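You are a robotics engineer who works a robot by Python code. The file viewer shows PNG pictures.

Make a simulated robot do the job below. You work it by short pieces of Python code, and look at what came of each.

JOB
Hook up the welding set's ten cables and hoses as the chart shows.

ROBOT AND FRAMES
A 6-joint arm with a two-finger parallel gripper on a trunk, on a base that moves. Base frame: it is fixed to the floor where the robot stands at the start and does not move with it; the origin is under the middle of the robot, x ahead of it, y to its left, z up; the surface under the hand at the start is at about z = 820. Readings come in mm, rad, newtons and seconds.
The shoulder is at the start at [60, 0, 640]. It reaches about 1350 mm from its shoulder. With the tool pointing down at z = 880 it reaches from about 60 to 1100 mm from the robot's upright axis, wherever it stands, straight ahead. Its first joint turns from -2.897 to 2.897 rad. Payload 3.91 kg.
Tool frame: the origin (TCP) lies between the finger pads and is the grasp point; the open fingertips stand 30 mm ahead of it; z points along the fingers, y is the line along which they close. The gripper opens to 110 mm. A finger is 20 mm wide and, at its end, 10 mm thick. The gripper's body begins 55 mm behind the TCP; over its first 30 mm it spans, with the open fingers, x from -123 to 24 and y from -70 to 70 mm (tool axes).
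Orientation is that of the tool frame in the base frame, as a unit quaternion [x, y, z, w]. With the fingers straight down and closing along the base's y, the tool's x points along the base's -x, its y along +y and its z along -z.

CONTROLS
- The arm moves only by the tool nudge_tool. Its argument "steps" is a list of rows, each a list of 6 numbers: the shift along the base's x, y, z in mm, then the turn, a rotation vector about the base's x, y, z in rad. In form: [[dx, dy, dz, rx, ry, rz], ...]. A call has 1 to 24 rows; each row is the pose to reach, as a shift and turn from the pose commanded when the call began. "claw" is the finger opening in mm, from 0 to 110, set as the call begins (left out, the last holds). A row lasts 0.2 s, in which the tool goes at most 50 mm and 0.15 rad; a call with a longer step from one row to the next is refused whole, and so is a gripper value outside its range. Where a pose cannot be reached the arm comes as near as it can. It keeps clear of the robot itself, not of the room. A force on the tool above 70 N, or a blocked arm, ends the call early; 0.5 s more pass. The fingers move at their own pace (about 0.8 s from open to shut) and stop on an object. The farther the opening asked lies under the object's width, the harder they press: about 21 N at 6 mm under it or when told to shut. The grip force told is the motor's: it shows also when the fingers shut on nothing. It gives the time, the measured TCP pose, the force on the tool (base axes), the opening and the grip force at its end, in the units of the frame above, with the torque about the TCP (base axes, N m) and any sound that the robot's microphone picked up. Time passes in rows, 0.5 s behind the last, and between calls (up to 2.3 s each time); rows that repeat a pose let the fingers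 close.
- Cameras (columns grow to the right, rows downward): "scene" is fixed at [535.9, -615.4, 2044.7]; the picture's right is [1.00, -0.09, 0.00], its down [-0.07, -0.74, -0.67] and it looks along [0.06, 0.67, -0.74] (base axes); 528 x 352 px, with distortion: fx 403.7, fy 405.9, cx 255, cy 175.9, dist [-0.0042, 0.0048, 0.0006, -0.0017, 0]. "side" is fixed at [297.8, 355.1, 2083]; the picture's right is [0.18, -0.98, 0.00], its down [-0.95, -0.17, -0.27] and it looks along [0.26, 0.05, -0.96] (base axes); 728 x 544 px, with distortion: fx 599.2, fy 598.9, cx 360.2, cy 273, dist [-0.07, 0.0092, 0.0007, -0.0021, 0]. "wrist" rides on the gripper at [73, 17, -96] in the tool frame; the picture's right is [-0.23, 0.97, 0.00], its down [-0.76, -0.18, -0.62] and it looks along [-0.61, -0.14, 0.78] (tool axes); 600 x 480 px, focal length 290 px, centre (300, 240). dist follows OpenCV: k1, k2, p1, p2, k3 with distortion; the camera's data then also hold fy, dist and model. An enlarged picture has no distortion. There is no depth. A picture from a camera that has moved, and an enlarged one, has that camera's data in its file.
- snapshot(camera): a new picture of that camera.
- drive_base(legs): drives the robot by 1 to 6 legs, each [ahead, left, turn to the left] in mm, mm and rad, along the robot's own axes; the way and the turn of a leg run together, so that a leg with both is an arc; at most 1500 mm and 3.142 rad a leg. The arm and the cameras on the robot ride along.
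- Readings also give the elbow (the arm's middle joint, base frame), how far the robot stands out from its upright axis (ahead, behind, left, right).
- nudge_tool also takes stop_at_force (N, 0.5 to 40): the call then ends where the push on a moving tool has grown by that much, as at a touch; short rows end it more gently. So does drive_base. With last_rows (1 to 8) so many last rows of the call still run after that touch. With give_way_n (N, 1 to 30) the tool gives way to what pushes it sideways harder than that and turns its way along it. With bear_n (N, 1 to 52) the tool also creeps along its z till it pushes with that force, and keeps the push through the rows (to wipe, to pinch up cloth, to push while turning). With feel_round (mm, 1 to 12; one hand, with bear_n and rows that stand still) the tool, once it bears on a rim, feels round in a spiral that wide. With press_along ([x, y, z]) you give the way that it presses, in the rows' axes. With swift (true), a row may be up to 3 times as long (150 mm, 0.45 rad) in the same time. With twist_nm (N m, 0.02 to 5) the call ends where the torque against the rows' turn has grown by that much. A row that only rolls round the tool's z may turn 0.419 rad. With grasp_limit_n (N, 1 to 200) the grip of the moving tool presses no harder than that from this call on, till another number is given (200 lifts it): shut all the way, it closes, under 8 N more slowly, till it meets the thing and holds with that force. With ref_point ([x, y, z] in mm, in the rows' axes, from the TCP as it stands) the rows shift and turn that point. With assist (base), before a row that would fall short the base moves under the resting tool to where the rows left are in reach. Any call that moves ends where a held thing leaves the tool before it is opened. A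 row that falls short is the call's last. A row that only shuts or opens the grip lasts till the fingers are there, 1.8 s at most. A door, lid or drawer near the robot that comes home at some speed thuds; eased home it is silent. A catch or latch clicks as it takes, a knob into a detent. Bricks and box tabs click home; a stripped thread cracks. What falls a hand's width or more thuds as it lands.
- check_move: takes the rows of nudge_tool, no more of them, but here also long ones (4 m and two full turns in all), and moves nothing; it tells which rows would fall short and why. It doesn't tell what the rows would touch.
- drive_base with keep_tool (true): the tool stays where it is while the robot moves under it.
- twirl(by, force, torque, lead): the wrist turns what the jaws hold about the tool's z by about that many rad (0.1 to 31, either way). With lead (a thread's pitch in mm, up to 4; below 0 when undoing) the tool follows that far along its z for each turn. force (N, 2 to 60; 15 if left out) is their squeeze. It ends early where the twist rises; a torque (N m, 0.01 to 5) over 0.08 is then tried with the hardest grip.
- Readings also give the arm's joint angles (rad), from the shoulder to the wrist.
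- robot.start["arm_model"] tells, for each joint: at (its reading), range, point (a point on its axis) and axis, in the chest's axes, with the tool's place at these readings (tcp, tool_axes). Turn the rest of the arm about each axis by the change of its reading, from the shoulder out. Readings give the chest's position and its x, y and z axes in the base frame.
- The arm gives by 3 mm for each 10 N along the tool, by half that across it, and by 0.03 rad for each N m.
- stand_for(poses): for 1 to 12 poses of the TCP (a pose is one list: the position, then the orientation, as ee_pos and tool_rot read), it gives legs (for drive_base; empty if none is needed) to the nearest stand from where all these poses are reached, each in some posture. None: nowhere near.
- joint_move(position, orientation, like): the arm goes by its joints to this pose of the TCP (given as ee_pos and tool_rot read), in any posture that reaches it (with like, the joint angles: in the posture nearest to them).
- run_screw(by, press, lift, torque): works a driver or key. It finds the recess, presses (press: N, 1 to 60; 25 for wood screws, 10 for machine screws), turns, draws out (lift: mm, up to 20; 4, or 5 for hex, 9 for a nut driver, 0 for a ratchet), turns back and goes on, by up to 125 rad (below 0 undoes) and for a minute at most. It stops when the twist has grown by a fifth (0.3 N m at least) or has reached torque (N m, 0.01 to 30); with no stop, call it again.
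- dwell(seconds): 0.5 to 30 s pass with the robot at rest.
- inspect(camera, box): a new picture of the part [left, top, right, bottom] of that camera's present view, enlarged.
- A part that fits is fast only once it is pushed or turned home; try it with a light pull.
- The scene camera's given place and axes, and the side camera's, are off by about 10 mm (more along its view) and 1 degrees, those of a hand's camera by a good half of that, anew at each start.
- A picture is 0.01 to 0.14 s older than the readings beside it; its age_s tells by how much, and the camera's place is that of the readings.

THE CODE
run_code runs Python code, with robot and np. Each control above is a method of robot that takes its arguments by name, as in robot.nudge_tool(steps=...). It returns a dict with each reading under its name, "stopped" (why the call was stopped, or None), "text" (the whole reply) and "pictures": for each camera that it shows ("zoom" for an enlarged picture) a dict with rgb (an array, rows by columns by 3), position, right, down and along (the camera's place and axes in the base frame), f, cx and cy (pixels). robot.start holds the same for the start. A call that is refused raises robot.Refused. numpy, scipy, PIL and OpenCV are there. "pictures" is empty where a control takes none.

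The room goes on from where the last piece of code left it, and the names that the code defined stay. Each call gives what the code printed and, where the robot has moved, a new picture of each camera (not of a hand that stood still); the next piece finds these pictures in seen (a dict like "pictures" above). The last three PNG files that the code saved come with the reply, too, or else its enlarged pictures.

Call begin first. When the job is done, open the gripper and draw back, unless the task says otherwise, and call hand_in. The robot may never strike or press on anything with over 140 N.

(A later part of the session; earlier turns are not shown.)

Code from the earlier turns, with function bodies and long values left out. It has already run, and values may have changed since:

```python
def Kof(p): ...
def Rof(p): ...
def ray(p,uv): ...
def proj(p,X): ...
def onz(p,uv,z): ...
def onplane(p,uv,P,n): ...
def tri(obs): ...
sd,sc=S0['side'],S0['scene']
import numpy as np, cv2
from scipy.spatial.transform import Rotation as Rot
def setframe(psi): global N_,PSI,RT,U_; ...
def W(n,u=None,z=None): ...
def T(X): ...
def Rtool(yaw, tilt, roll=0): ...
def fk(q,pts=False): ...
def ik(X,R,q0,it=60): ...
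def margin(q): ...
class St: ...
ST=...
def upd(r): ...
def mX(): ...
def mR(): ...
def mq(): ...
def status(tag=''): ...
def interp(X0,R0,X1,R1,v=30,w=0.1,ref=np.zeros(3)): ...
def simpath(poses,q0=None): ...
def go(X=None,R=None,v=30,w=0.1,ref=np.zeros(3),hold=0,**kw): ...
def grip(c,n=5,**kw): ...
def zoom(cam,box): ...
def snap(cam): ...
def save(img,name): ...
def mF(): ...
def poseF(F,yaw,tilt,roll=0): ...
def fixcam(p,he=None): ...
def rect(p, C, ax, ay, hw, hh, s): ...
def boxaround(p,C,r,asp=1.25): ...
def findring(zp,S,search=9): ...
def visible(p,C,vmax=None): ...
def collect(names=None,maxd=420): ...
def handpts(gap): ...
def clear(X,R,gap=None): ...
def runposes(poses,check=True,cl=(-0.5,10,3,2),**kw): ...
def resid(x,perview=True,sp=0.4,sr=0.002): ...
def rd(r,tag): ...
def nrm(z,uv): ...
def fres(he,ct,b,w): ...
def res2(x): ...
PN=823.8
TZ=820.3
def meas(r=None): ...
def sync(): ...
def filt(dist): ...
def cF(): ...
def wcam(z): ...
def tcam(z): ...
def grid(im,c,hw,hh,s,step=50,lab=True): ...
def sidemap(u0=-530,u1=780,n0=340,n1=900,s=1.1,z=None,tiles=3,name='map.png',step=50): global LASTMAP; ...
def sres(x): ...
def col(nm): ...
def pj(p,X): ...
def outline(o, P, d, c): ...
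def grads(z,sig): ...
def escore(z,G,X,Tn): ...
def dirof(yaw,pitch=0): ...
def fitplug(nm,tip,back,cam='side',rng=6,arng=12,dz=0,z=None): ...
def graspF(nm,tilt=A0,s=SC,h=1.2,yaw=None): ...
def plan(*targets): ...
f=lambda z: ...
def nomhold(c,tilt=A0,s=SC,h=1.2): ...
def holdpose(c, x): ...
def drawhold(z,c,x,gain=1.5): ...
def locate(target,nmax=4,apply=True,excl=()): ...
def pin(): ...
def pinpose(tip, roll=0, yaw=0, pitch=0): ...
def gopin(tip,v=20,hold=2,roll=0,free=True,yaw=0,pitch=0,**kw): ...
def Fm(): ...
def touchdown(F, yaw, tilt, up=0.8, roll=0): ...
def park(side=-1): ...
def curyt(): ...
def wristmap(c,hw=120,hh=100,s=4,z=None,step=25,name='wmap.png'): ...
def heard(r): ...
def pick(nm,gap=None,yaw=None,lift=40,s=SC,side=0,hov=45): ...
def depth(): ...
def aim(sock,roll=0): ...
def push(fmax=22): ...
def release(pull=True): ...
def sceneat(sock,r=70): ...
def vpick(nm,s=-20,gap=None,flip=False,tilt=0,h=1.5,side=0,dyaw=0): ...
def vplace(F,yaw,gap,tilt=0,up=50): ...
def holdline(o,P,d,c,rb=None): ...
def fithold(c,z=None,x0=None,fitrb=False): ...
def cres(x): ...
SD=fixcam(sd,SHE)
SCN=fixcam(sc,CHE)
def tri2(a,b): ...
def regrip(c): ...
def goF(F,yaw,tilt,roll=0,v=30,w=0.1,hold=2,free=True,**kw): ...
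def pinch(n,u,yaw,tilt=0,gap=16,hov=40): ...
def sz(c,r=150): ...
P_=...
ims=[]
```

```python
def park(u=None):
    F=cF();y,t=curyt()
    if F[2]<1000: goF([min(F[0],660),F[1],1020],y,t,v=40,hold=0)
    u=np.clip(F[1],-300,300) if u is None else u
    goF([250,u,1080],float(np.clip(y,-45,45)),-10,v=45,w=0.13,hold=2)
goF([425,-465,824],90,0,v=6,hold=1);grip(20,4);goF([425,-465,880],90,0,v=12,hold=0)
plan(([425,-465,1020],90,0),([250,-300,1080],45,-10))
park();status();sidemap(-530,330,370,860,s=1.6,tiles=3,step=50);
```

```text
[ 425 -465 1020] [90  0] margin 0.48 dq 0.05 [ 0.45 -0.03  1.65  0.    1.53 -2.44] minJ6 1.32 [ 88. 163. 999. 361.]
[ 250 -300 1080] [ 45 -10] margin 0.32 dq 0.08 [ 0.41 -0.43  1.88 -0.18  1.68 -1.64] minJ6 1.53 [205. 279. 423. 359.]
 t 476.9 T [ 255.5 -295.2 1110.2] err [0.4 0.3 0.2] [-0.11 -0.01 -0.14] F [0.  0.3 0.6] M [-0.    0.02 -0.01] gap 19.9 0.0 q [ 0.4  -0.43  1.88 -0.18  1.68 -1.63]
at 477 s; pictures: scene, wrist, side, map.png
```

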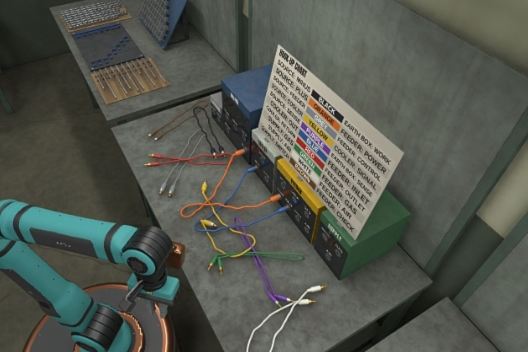

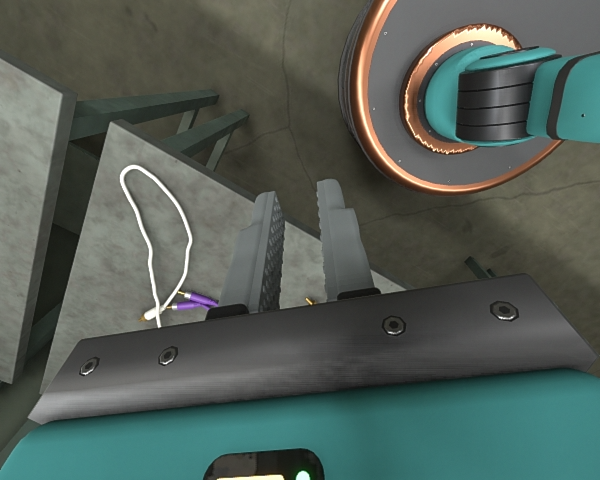

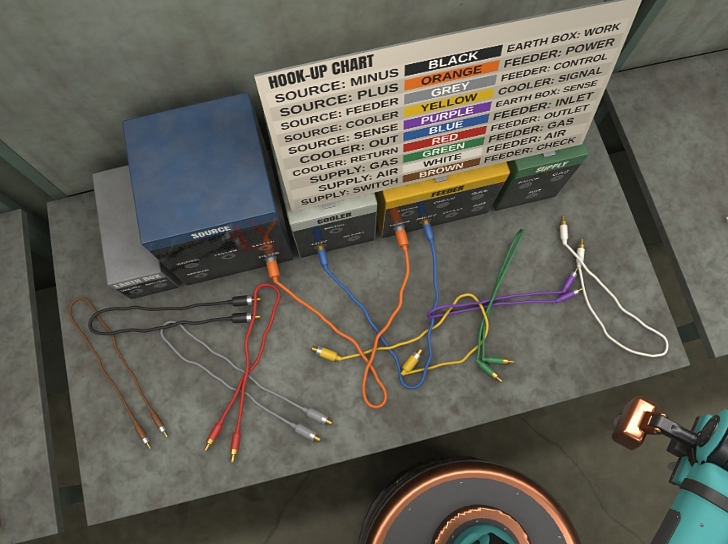

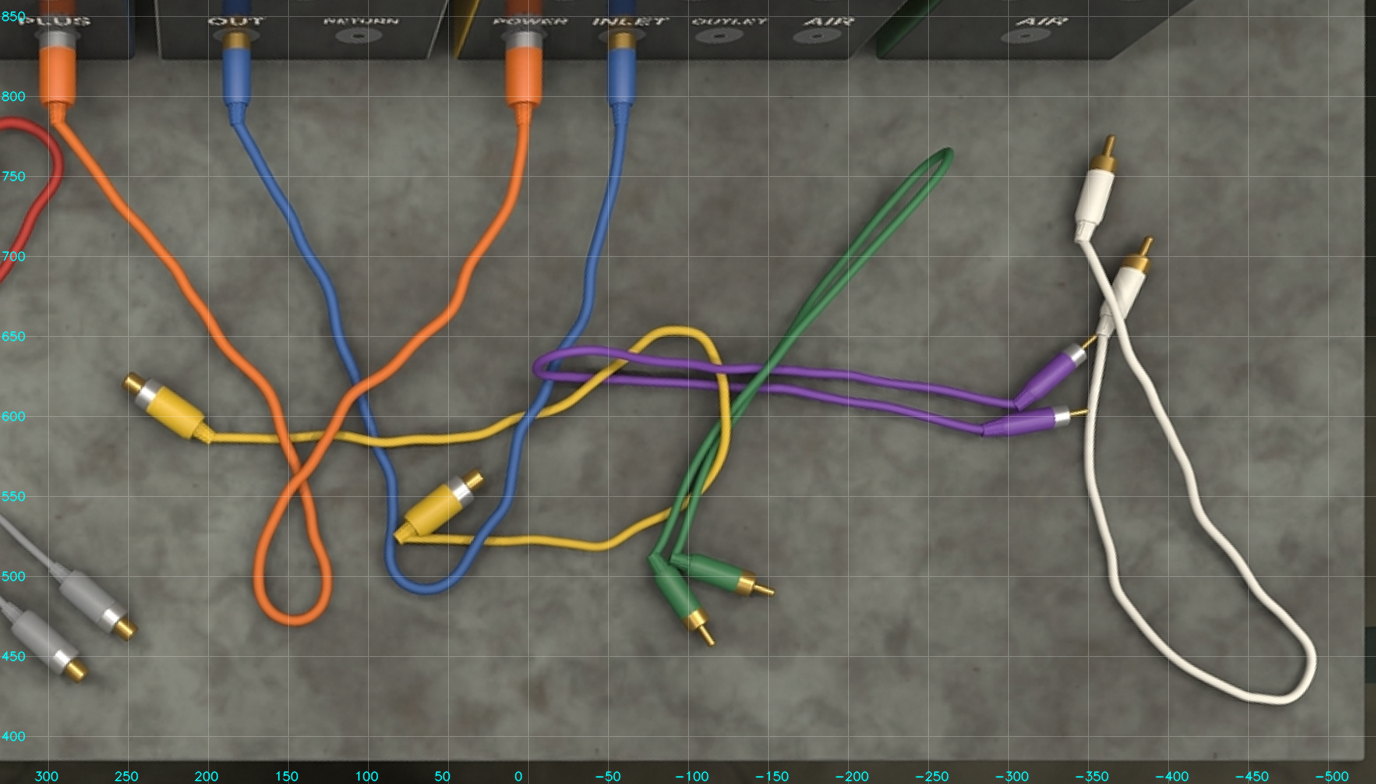

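```python
a=sz([700,-200,840],110)
goF([560,-260,1020],-20,20,v=45,w=.13,hold=0,claw=34)
goF([735,-232,910],-43,40,v=30);status()
save(a,'look.png');wristmap((720,-215),hw=90,hh=80,s=5,z=TZ+15,step=10);
```

```text
t 482.6 T [ 720.4 -218.3  933.2] err [-0.1  0.1  0.1] [-0.    0.03  0.01] F [ 0.  -0.9  0.2] M [-0.04  0.03 -0.01] gap 34.1 0.1 q [-0.24 -0.    1.92 -0.57  0.7   0.92]
at 483 s; pictures: scene, wrist, side, look.png, wmap.png
```

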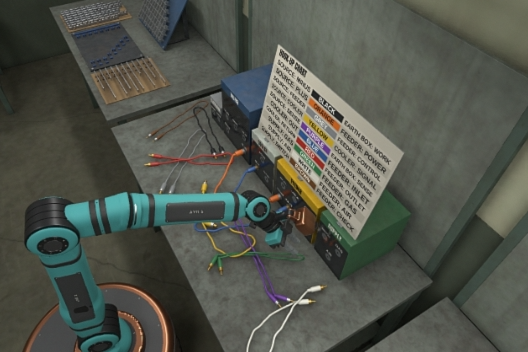

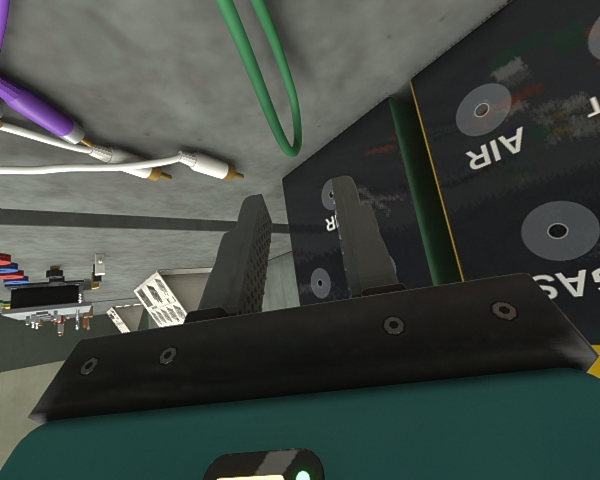

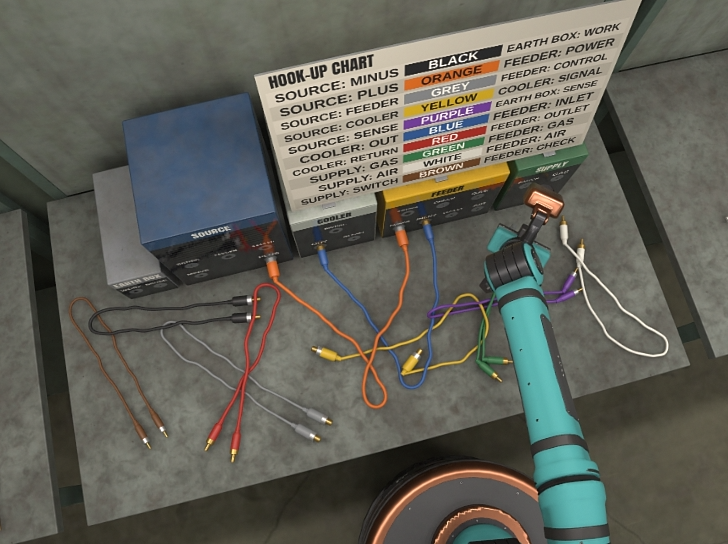

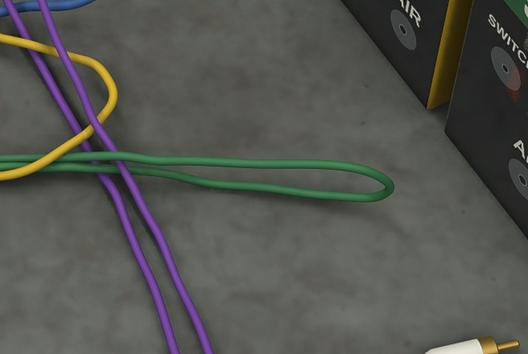

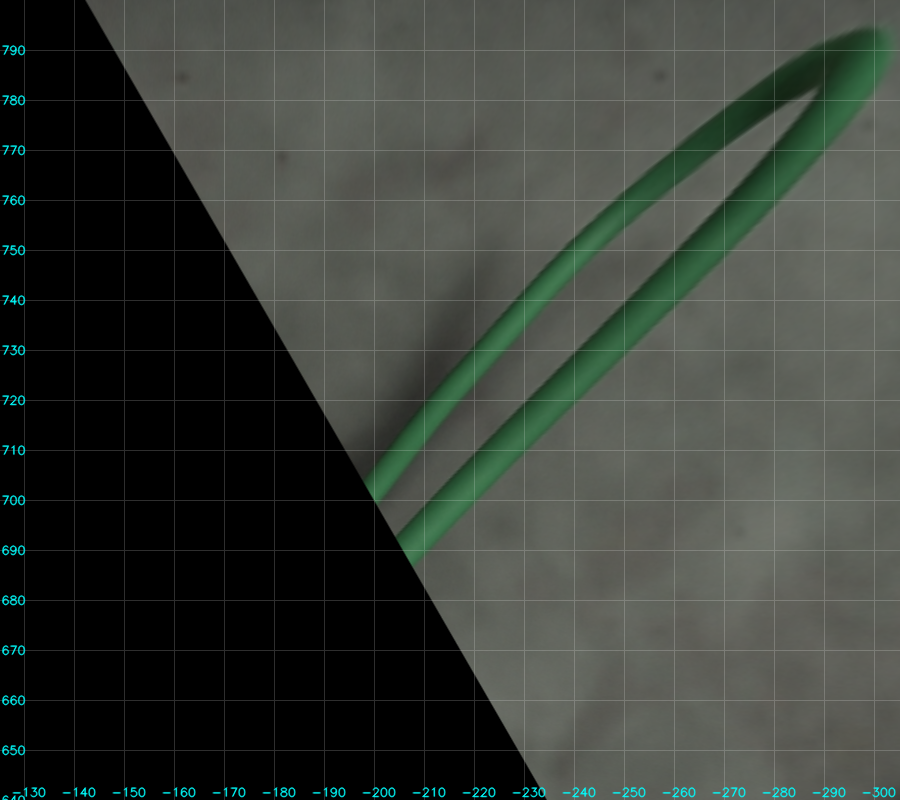

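```python
pw=wcam(snap('wrist'))
X,e=tri([(pw,(292.5,153)),(SD,(521.5,230.5)),(SCN,(303.5,257))]);G=T(X);print(G,e)
f=T(dirof(-43));F=G-6*f;F[2]=G[2]-10;print(F)
plan((F+[0,0,40],-43,45),(F,-43,45))
goF(F+[0,0,45],-43,45,v=15);goF(F,-43,45,v=6,stop_at_force=3)
a=zoom('wrist',[230,130,370,242])['rgb'];b=sz(F,70)
grip(0,5);status()
c=zoom('wrist',[230,130,370,242])['rgb'];d=sz(F,70)
save(np.hstack([a,c]),'two.png');save(np.hstack([b,d]),'look.png')
```

```text
[ 753.14  -250.772  865.785] [2.3, 2.7, 1.0]
[ 748.752 -246.68   855.785]
[ 749. -247.  896.] [-43  45] margin 0.62 dq 0.16 [-0.24  0.02  1.94 -0.73  0.6   1.06] minJ6 0.60 [ 68. 107.  51.  26.]
[ 749. -247.  856.] [-43  45] margin 0.57 dq 0.05 [-0.24  0.05  1.99 -0.81  0.55  1.15] minJ6 0.55 [28. 67. 51. 26.]
 t 487.4 T [ 733.  -232.4  876.5] err [-0.3 -0.1 -0.4] [-0.31  0.34 -0.16] F [ 0.3 -0.1 -0.3] M [-0.03 -0.01  0.  ] gap 5.2 20.5 q [-0.24  0.04  2.   -0.81  0.55  1.15]
at 487 s; pictures: scene, wrist, side, two.png, look.png
```

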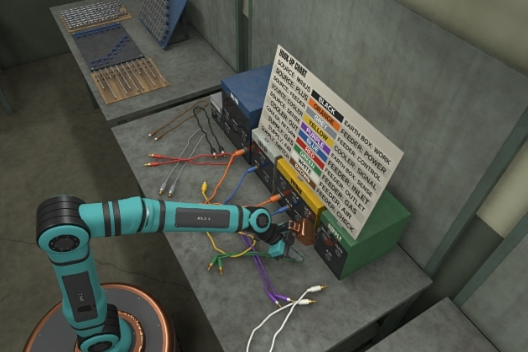

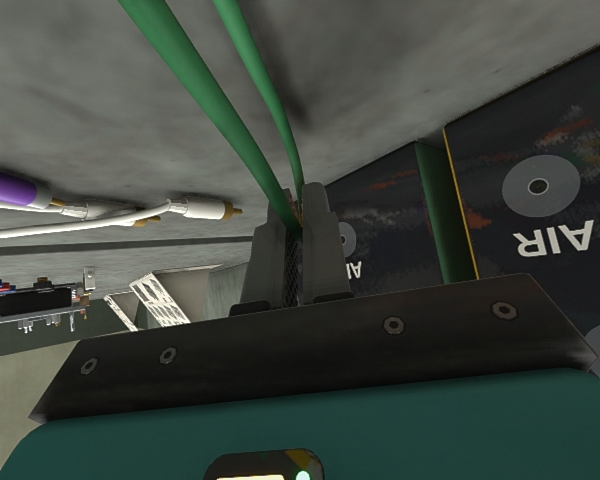

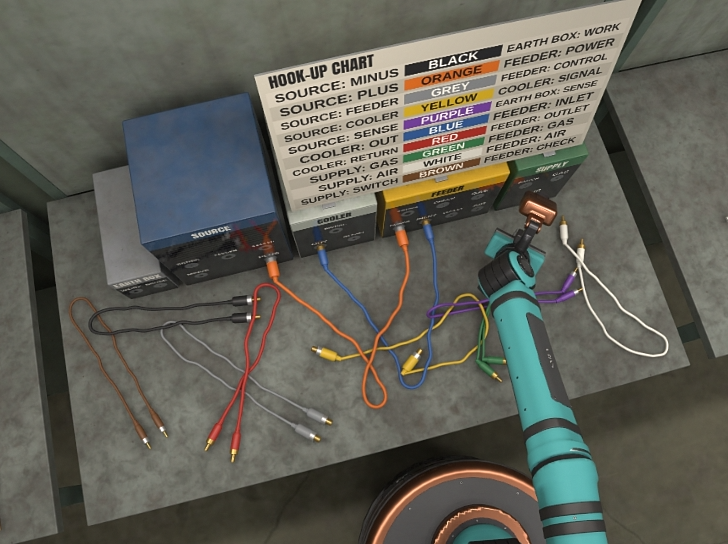

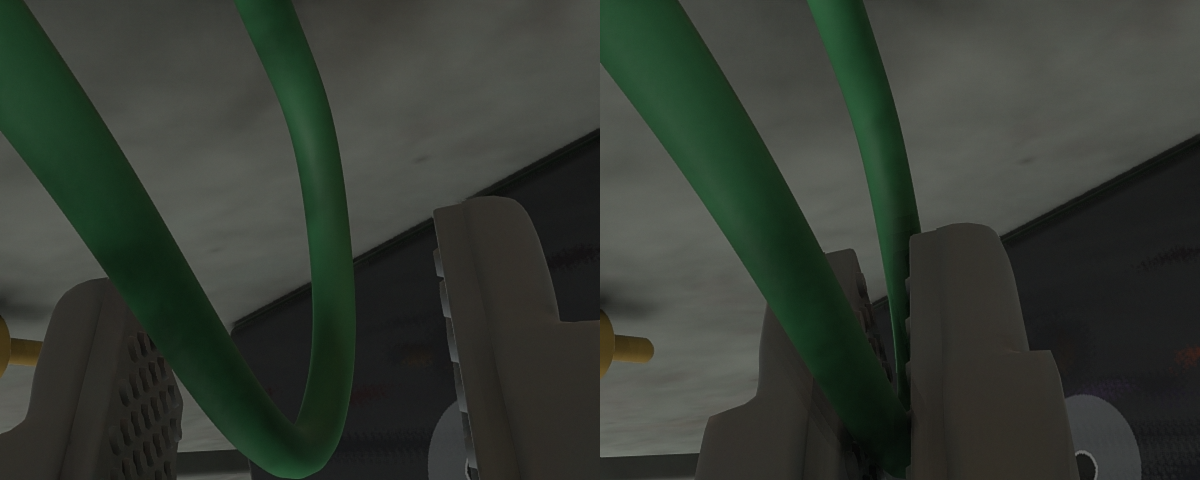

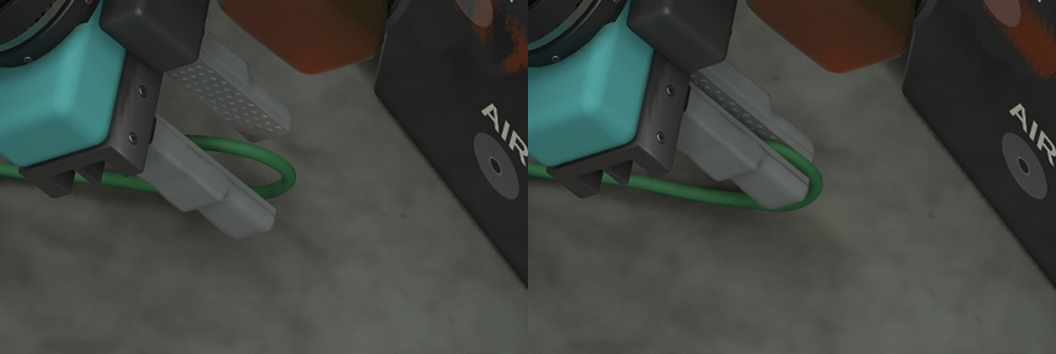

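```python
P_=[([725,-225,950],-43,55),([670,-180,1100],-40,75),([620,-145,1210],-30,90),([605,-135,1320],-30,95)]
plan(*P_);ims=[]
for i,p in enumerate(P_[:3]):
    goF(*p,v=10,w=.05,hold=2);status()
    if i:ims.append(sz([600,-120,930],200))
save(np.hstack(ims),'two.png')
```

```text
[ 725 -225  950] [-43  55] margin 0.57 dq 0.05 [-0.29 -0.07  2.   -1.01  0.6   1.31] minJ6 0.56 [52. 84. 67. 37.]
[ 670 -180 1100] [-40  75] margin 0.54 dq 0.07 [-0.4  -0.25  2.03 -1.4   0.66  1.56] minJ6 0.61 [146. 149.  96.  84.]
[ 620 -145 1210] [-30  90] margin 0.52 dq 0.07 [-0.42 -0.4   2.04 -1.7   0.52  1.72] minJ6 0.52 [292. 239. 154. 180.]
[ 605 -135 1320] [-30  95] margin 0.56 dq 0.05 [-0.44 -0.41  1.88 -1.58  0.54  1.53] minJ6 0.53 [406. 319. 201. 246.]
 t 490.1 T [ 706.9 -207.6  967.8] err [-0.1  0.3  0.3] [-0.05 -0.19 -0.07] F [-0.6  0.3 -0.6] M [-0.01 -0.03  0.  ] gap 5.2 20.9 q [-0.3  -0.07  2.   -1.01  0.6   1.32] 
 t 494.4 T [ 647.6 -162.3 1106.4] err [-0.1 -0.4 -0.5] [-0.06  0.1   0.09] F [-0.4  0.6 -0.7] M [-0.01  0.02 -0.01] gap 5.2 20.5 q [-0.4  -0.26  2.03 -1.4   0.66  1.56] 
 t 497.9 T [ 595.3 -128.9 1211.6] err [0.5 0.4 0.6] [-0.   -0.   -0.13] F [ 0.2  1.  -1. ] M [-0.01  0.03  0.01] gap 5.2 20.8 q [-0.42 -0.4   2.04 -1.69  0.53  1.71]
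at 498 s; pictures: scene, wrist, side, two.png
```

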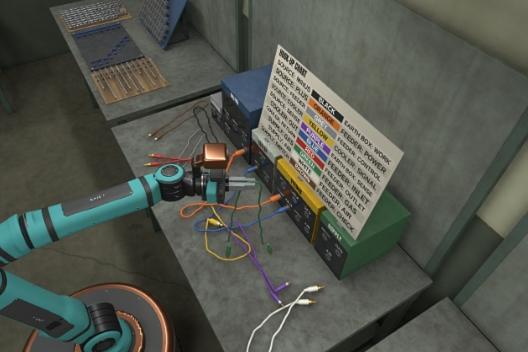

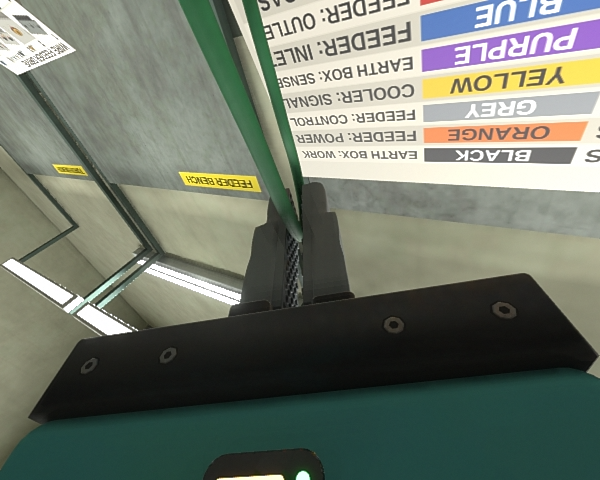

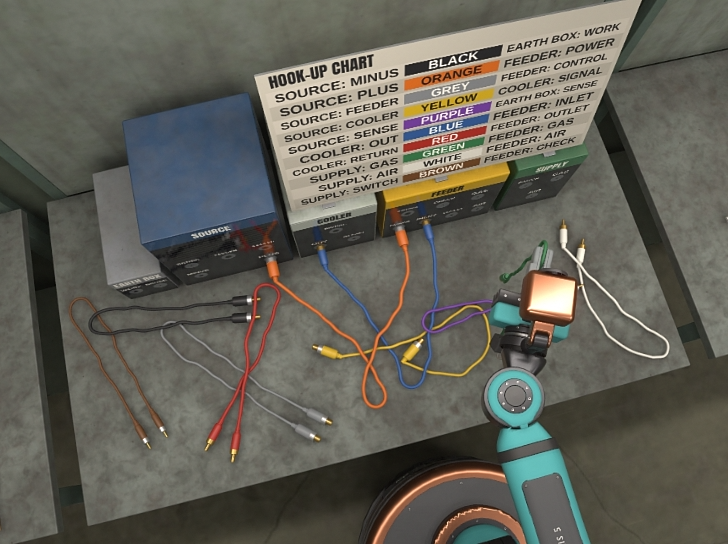

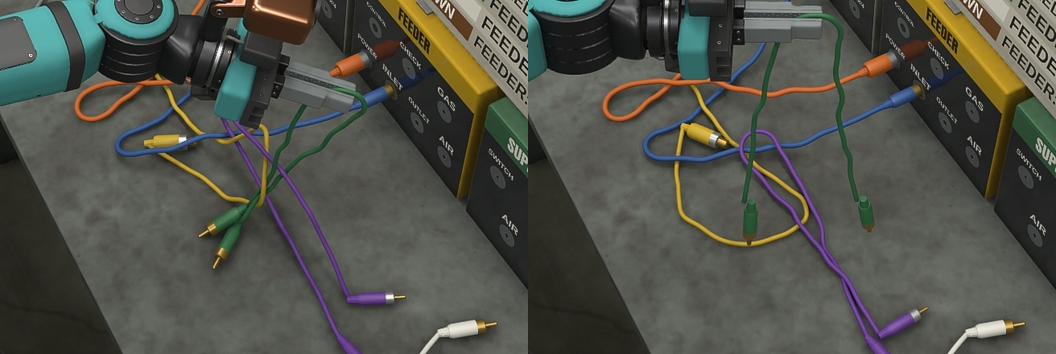

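```python
lib18=r'''
def clear(X,R,gap=None):
    gap=ST.r['finger_gap'] if gap is None else gap
    P,nf=handpts(gap);Q=T(X+P@R.T)
    back=np.where(Q[:,2]>1110,30,0)
    dn=np.where((Q[:,1]<640)&(Q[:,1]>-378),PN+back-Q[:,0],1085-Q[:,0])
    dz=np.where(Q[:,0]>370,Q[:,2]-TZ,999)
    return dz[:nf].min(),dz[nf:].min(),dn[:nf].min(),dn[nf:].min()
def ytr(R):
    # yaw, tilt, roll of Rtool for a rotation
    M=Rtool(0,0).T
    a=Rot.from_matrix(RT.T@R@M@RT).as_euler('ZXY',degrees=True);return a[0],-a[2],a[1]
def slerp(a,b,s):
    A,B=Rtool(*a),Rtool(*b);return ytr(Rot.from_rotvec(Rot.from_matrix(B@A.T).as_rotvec()*s).as_matrix()@A)
'''
open('/workdir/lib18.py','w').write(lib18);exec(lib18)
print(ytr(Rtool(20,30,10)),ytr(Rtool(-100,60,-20)))
A=(-60,80,0);B=(-170,0,0)
P_=[([640,-200,1270],-30,85),([700,-455,1270],-40,85),([960,-465,1240],*A),([965,-465,1165],*A),([850,-465,1130],*slerp(A,B,.25)),([720,-465,1040],*slerp(A,B,.55)),([630,-465,930],*slerp(A,B,.8)),([595,-465,850],*B)]
plan(*P_)
print(tri2((503,278),(268,249)))
```

```text
(np.float64(19.999999999999996), np.float64(29.999999999999996), np.float64(10.000000000000002)) (np.float64(-100.0), np.float64(59.99999999999999), np.float64(-19.99999999999998))
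[ 640 -200 1270] [-30  85] margin 0.58 dq 0.20 [-0.27 -0.34  1.86 -1.2   0.4   1.21] minJ6 0.40 [400. 320. 207. 250.]
[ 700 -455 1270] [-40  85] margin 0.72 dq 0.06 [ 0.12 -0.08  1.63 -0.98  0.19  0.99] minJ6 0.19 [440. 368. 166. 172.]
[ 960 -465 1240] [-60  80   0] margin 0.96 dq 0.13 [-0.13  0.43  1.   -1.19  0.81  1.2 ] minJ6 0.25 [ 410.  351.  113. -127.]
[ 965 -465 1165] [-60  80   0] margin 1.02 dq 0.07 [-0.13  0.42  1.16 -1.32  0.77  1.4 ] minJ6 0.77 [ 335.  276.  108. -132.]
[ 850 -465 1130] [-85.  63.  15.] margin 0.90 dq 0.06 [-0.12  0.33  1.23 -1.06  1.1   1.62] minJ6 0.83 [ 298.  277.  127. -118.]
[ 720 -465 1040] [-121.   35.   21.] margin 0.69 dq 0.06 [-0.02  0.24  1.39 -0.68  1.31  1.94] minJ6 1.15 [210. 246. 239. -31.]
[ 630 -465  930] [-151.   13.   13.] margin 0.68 dq 0.06 [ 0.13  0.19  1.58 -0.32  1.3   2.17] minJ6 1.30 [105. 169. 357.  23.]
[ 595 -465  850] [-170    0    0] margin 0.71 dq 0.06 [0.26 0.2  1.69 0.   1.25 2.28] minJ6 1.25 [ 30. 105. 442. 144.]
(array([ 660., -172.,  879.]), [0.5, 0.5])
at 498 s; pictures: none, as the robot has not moved
```

```python
P_=[([640,-200,1280],-25,85),([700,-462,1280],-10,85),([940,-465,1240],-8,85),([945,-465,1165],-8,85),([800,-470,1115],-12,75),([700,-470,1030],-70,50),([635,-468,930],-140,15),([600,-465,850],-170,0)]
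plan(*P_)
for p in P_[:3]: goF(*p,v=10,w=.05,hold=0)
upd(robot.dwell(seconds=1.5));status();ims=[sz([900,-460,950],220)]
goF(*P_[3],v=8,w=.05,hold=2);ims.append(sz([900,-460,950],220));save(np.hstack(ims),'two.png')
```

```text
[ 640 -200 1280] [-25  85] margin 0.57 dq 0.28 [-0.22 -0.35  1.85 -0.96  0.29  0.96] minJ6 0.29 [398. 316. 208. 257.]
[ 700 -462 1280] [-10  85] margin 0.73 dq 0.61 [ 0.34 -0.03  1.56  1.36  0.6  -1.37] minJ6 0.16 [450. 378. 168. 221.]
[ 940 -465 1240] [-8 85] margin 1.03 dq 0.05 [ 0.13  0.31  1.21  1.26  0.44 -1.27] minJ6 0.44 [410. 338. 142.  30.]
[ 945 -465 1165] [-8 85] margin 1.21 dq 0.11 [ 0.13  0.31  1.35  1.56  0.41 -1.6 ] minJ6 0.41 [335. 263. 137.  25.]
[ 800 -470 1115] [-12  75] margin 0.93 dq 0.05 [ 0.23  0.11  1.63  1.32  0.44 -1.42] minJ6 0.41 [285. 240. 161.  47.]
[ 700 -470 1030] [-70  50] margin 0.87 dq 0.51 [ 0.02  0.09  1.65 -0.78  0.87  1.13] minJ6 0.23 [202. 228. 288.  86.]
[ 635 -468  930] [-140   15] margin 0.52 dq 0.06 [ 0.15  0.26  1.47 -0.25  1.49  1.9 ] minJ6 0.93 [107. 186. 376.  72.]
[ 600 -465  850] [-170    0] margin 0.55 dq 0.07 [0.26 0.21 1.68 0.   1.26 2.29] minJ6 1.26 [ 30. 105. 431. 166.]
 t 518.5 T [ 909.7 -460.2 1242.2] err [-0.7  0.6 -0.4] [-0.07 -0.15 -0.03] F [ 0.1  0.4 -1.1] M [0.03 0.03 0.  ] gap 5.2 21.4 q [ 0.14  0.3   1.23  1.28  0.44 -1.29]
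at 521 s; pictures: scene, wrist, side, two.png
```

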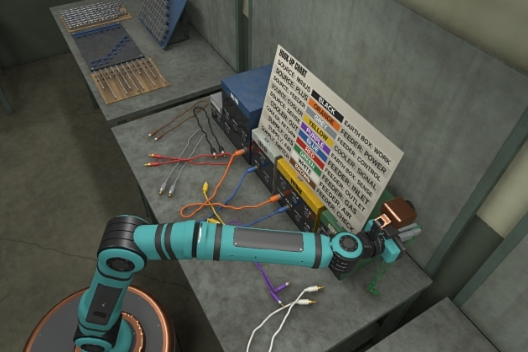

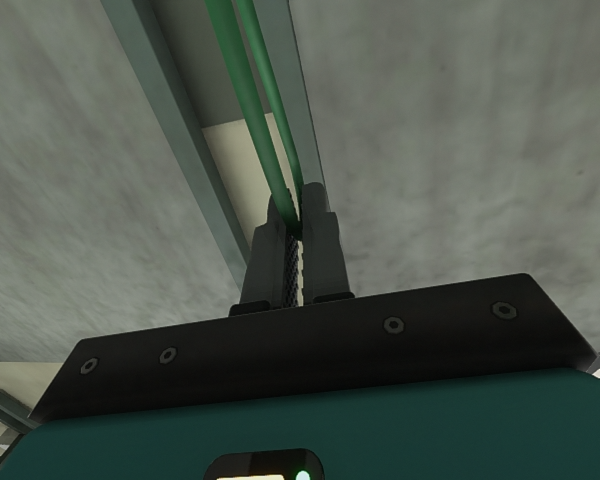

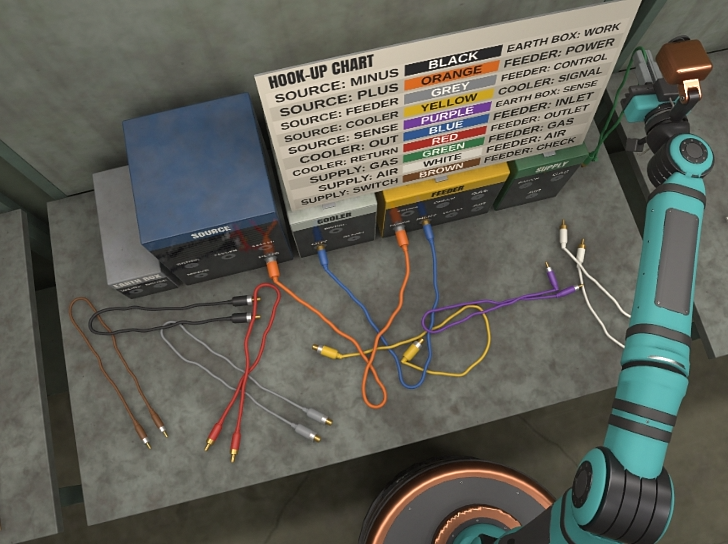

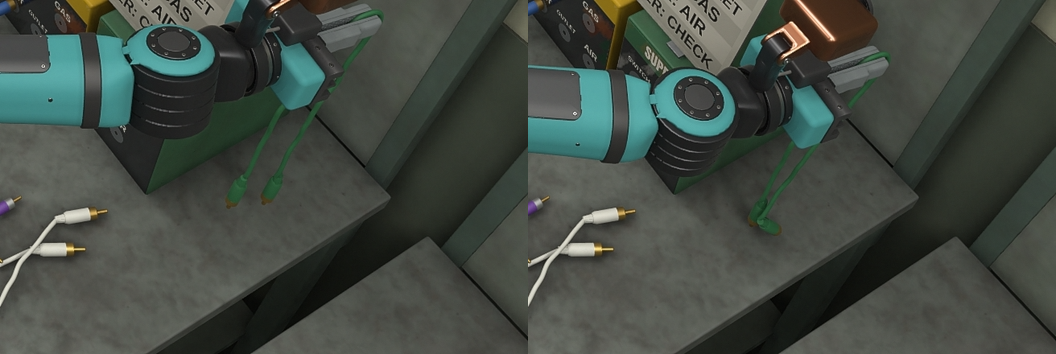

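```python
P_=[([760,-470,1125],-12,75),([640,-472,1040],-70,50),([565,-475,930],-140,15),([540,-476,845],-165,0)]
plan(*P_);ims=[]
for i,p in enumerate(P_):
    goF(*p,v=9,w=.06,hold=0 if i<3 else 2)
    if i in(1,3):ims.append(sz([760,-460,850],220))
status();save(np.hstack(ims),'two.png')
```

```text
[ 760 -470 1125] [-12  75] margin 0.89 dq 0.05 [ 0.27  0.06  1.68  1.32  0.48 -1.42] minJ6 0.42 [295. 250. 165.  51.]
[ 640 -472 1040] [-70  50] margin 0.80 dq 0.46 [ 0.06 -0.    1.73 -0.76  0.84  1.08] minJ6 0.26 [212. 238. 329. 144.]
[ 565 -475  930] [-140   15] margin 0.56 dq 0.07 [ 0.21  0.17  1.59 -0.26  1.45  1.85] minJ6 0.90 [107. 186. 437. 140.]
[ 540 -476  845] [-165    0] margin 0.59 dq 0.05 [0.33 0.15 1.77 0.   1.23 2.13] minJ6 1.23 [ 25. 100. 499. 236.]
 t 541.2 T [ 541.5 -476.7  875.3] err [ 0.2 -0.1  0. ] [0.15 0.13 0.02] F [-0.  -0.1 -0.5] M [-0.03  0.    0.05] gap 5.2 21.0 q [0.33 0.14 1.77 0.   1.23 2.13]
at 541 s; pictures: scene, wrist, side, two.png
```

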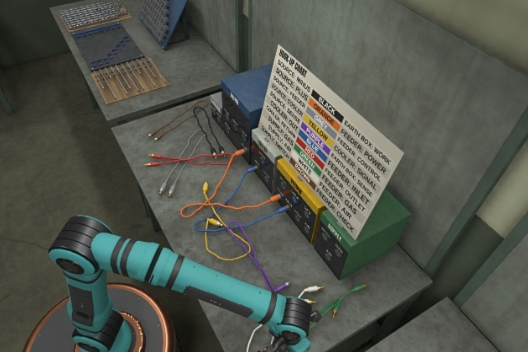

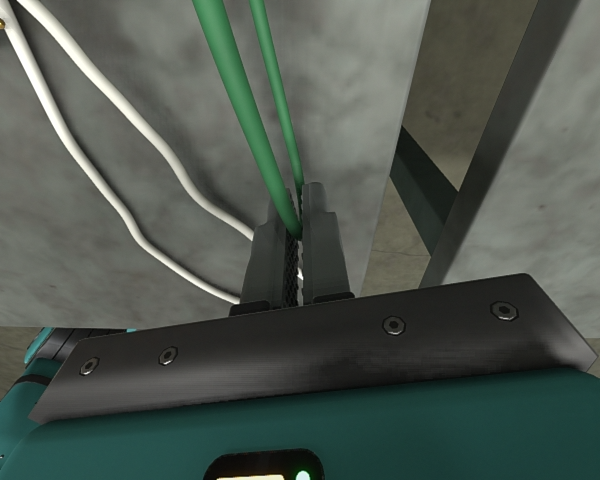

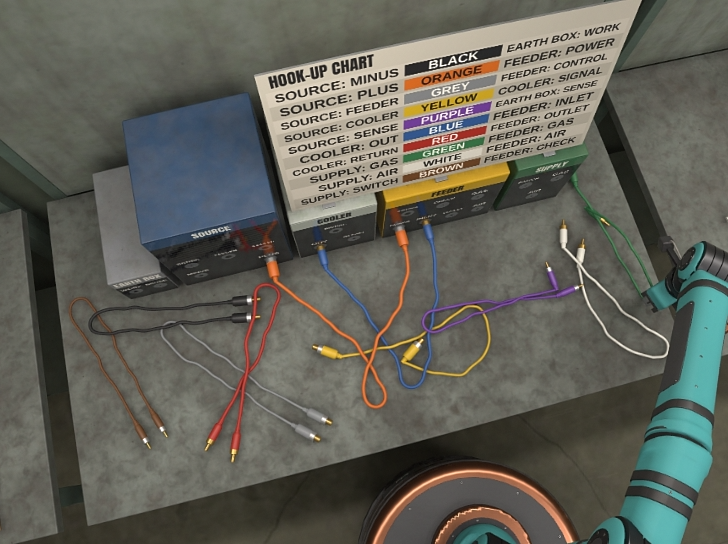

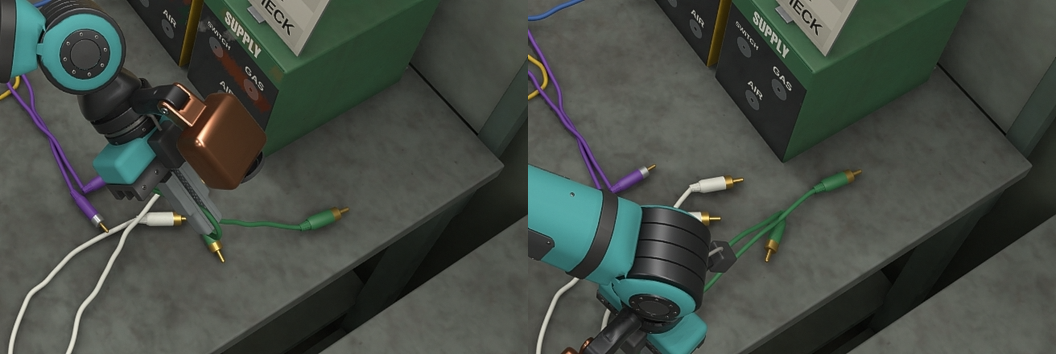

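```python
goF([540,-472,832],-165,0,v=6,hold=1);grip(30,4);goF([540,-472,900],-165,0,v=12,hold=0)
plan(([540,-472,1020],-165,0),([400,-400,1080],-60,0),([250,-300,1080],-45,-10))
goF([540,-472,1020],-165,0,v=40,hold=0);goF([400,-400,1080],-60,0,v=40,w=.13,hold=0);park();sidemap(-530,330,370,960,s=1.6,tiles=3,step=50);
```

```text
[ 540 -472 1020] [-165    0] margin 0.46 dq 0.06 [0.32 0.11 1.49 0.   1.54 2.14] minJ6 1.38 [110. 185. 527. 445.]
[ 400 -400 1080] [-60   0] margin 0.37 dq 0.10 [ 0.4  -0.13  1.64  0.    1.64  0.22] minJ6 1.55 [203. 278. 432. 297.]
[ 250 -300 1080] [-45 -10] margin 0.17 dq 0.06 [ 0.51 -0.35  1.83 -0.03  1.84 -0.15] minJ6 1.66 [259. 317. 429. 401.]
at 553 s; pictures: scene, wrist, side, map.png
```

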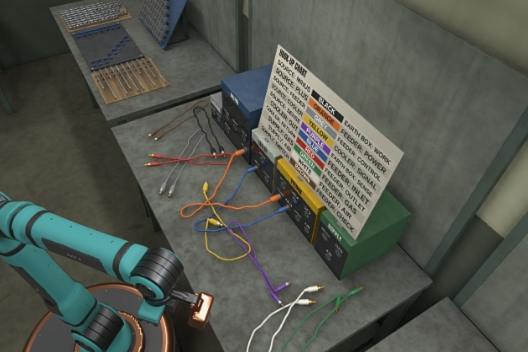

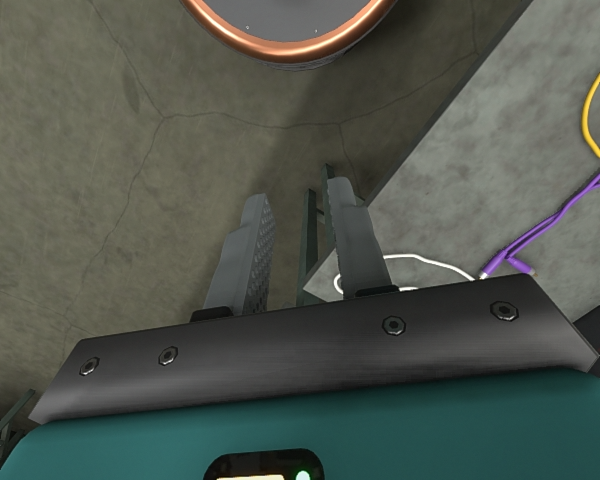

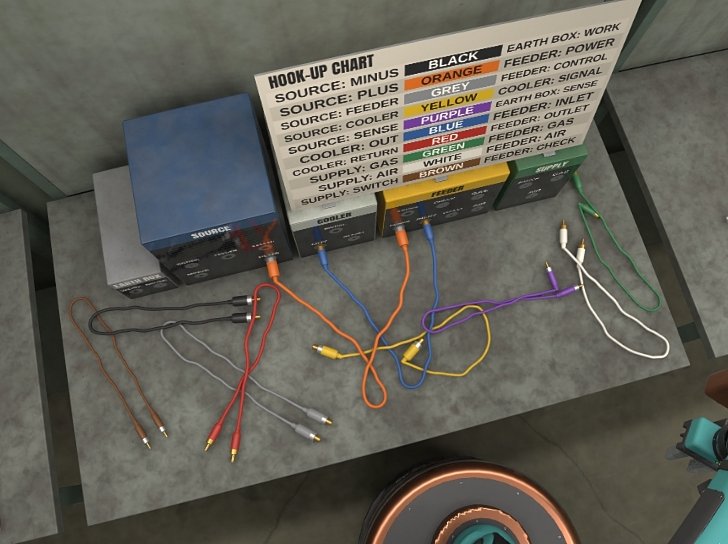

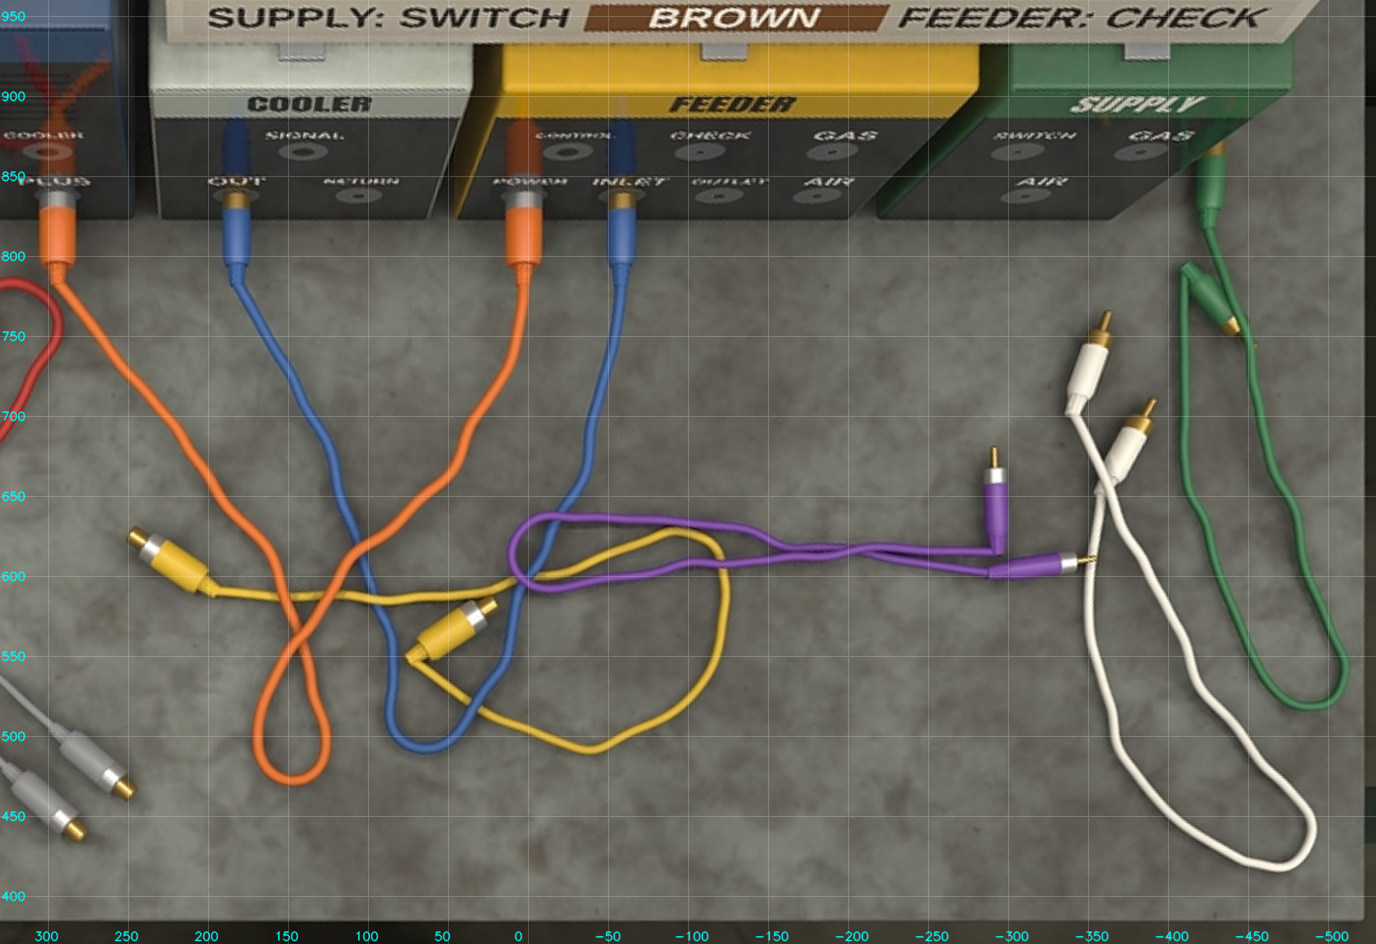

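```python
print(tri2((424,322),(234,223)))
goF([500,-120,1050],60,0,v=45,w=.13,hold=0,claw=15)
goF([636,-40,930],90,0,v=30,w=.13);status()
wristmap((620,-50),hw=90,hh=60,s=6,z=TZ+10,step=10);save(sz([620,-40,830],90),'look.png')
```

```text
(array([621.,   8., 836.]), [3.1, 3.1])
 t 559.5 T [635.7 -40.  957.2] err [-0.1 -0.  -0.7] [0.   0.25 0.01] F [-0.1  0.3  0.3] M [ 0.02 -0.01  0.01] gap 14.9 0.0 q [-0.4  -0.02  1.8   0.    1.36 -1.6 ]
at 559 s; pictures: scene, wrist, side, wmap.png, look.png
```

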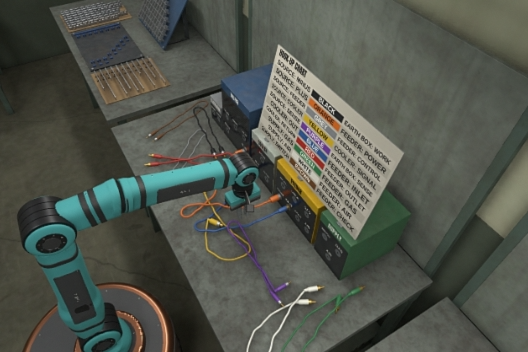

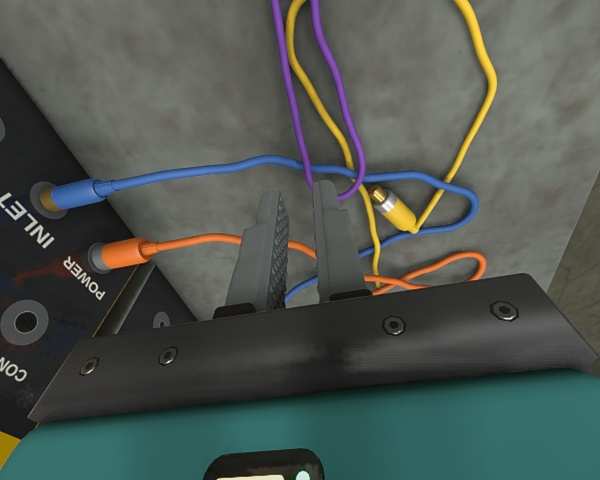

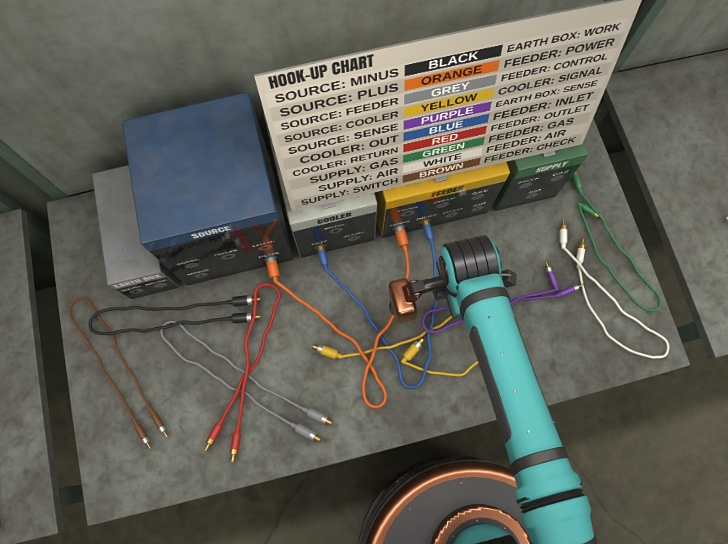

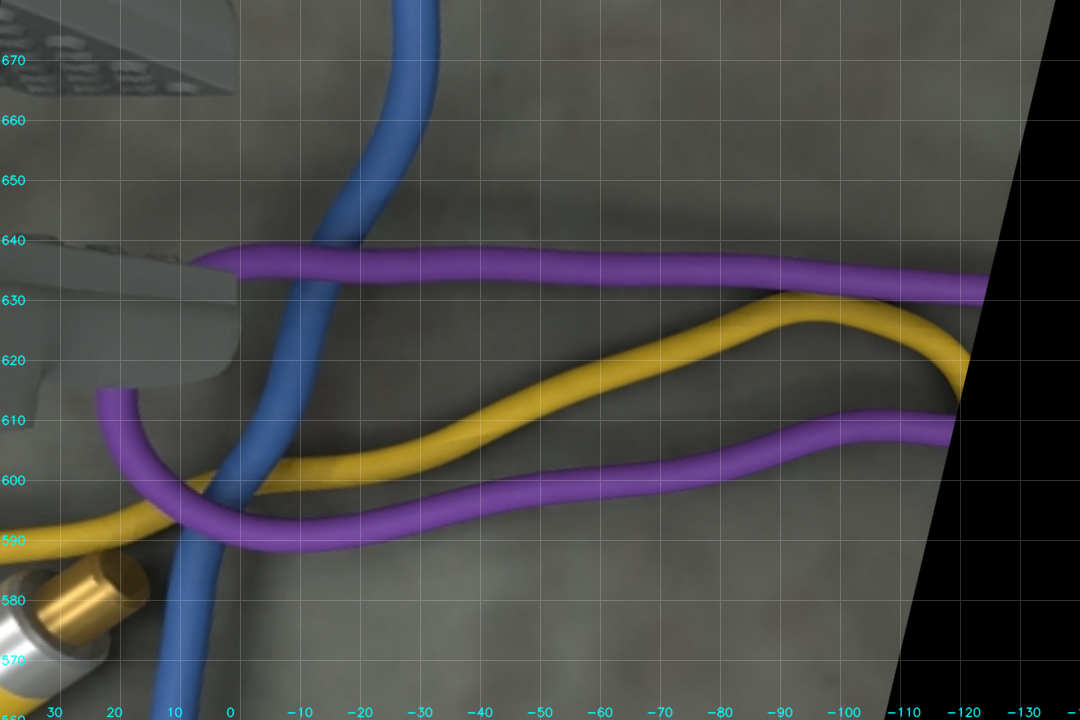

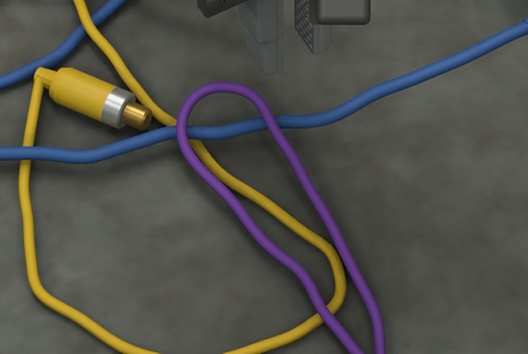

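```python
goF([636,-46,870],90,0,v=20);goF([636,-46,TZ+7],90,0,v=6,hold=1,stop_at_force=3);grip(0,5);status()
ims=[]
if ST.r['finger_gap']>2.5:
    P_=[([630,-60,920],90,0),([600,-120,1050],90,0),([435,-80,1040],90,0),([420,90,960],90,0),([418,185,835],90,0)]
    plan(*P_)
    for i,p in enumerate(P_):
        goF(*p,v=10,hold=0 if i<4 else 2)
        if i in(1,2,4):ims.append(sz([520,-100,880],260))
    status();save(np.hstack(ims),'two.png')
```

```text
t 564.4 T [635.9 -46.6 857.3] err [-0.1 -0.6  0. ] [ 0.06 -0.1   0.02] F [ 0.4  0.2 -0.1] M [-0.01  0.01 -0.02] gap 4.9 20.9 q [-0.39  0.01  1.95  0.    1.17 -1.61] 
[630 -60 920] [90  0] margin 0.65 dq 0.04 [-0.36 -0.02  1.82  0.    1.34 -1.63] minJ6 1.22 [ 30. 105. 171. 119.]
[ 600 -120 1050] [90  0] margin 0.43 dq 0.05 [-0.25 -0.07  1.63  0.    1.58 -1.74] minJ6 1.39 [126. 201. 181. 130.]
[ 435  -80 1040] [90  0] margin 0.41 dq 0.05 [-0.28 -0.35  1.89  0.    1.6  -1.72] minJ6 1.58 [220. 295. 233. 211.]
[420  90 960] [90  0] margin 0.42 dq 0.07 [-0.73 -0.36  2.04  0.    1.46 -1.27] minJ6 1.46 [140. 215. 372. 323.]
[418 185 835] [90  0] margin 0.37 dq 0.04 [-0.95 -0.26  2.2   0.    1.2  -1.05] minJ6 1.20 [ 15.  90. 386. 334.]
 t 583.1 T [417.6 185.5 864.7] err [-0.1  0.1 -0.1] [ 0.13 -0.08  0.07] F [-0.8 -0.4  0.3] M [0.02 0.04 0.03] gap 4.9 21.1 q [-0.95 -0.26  2.2   0.    1.2  -1.04]
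at 583 s; pictures: scene, wrist, side, two.png
```

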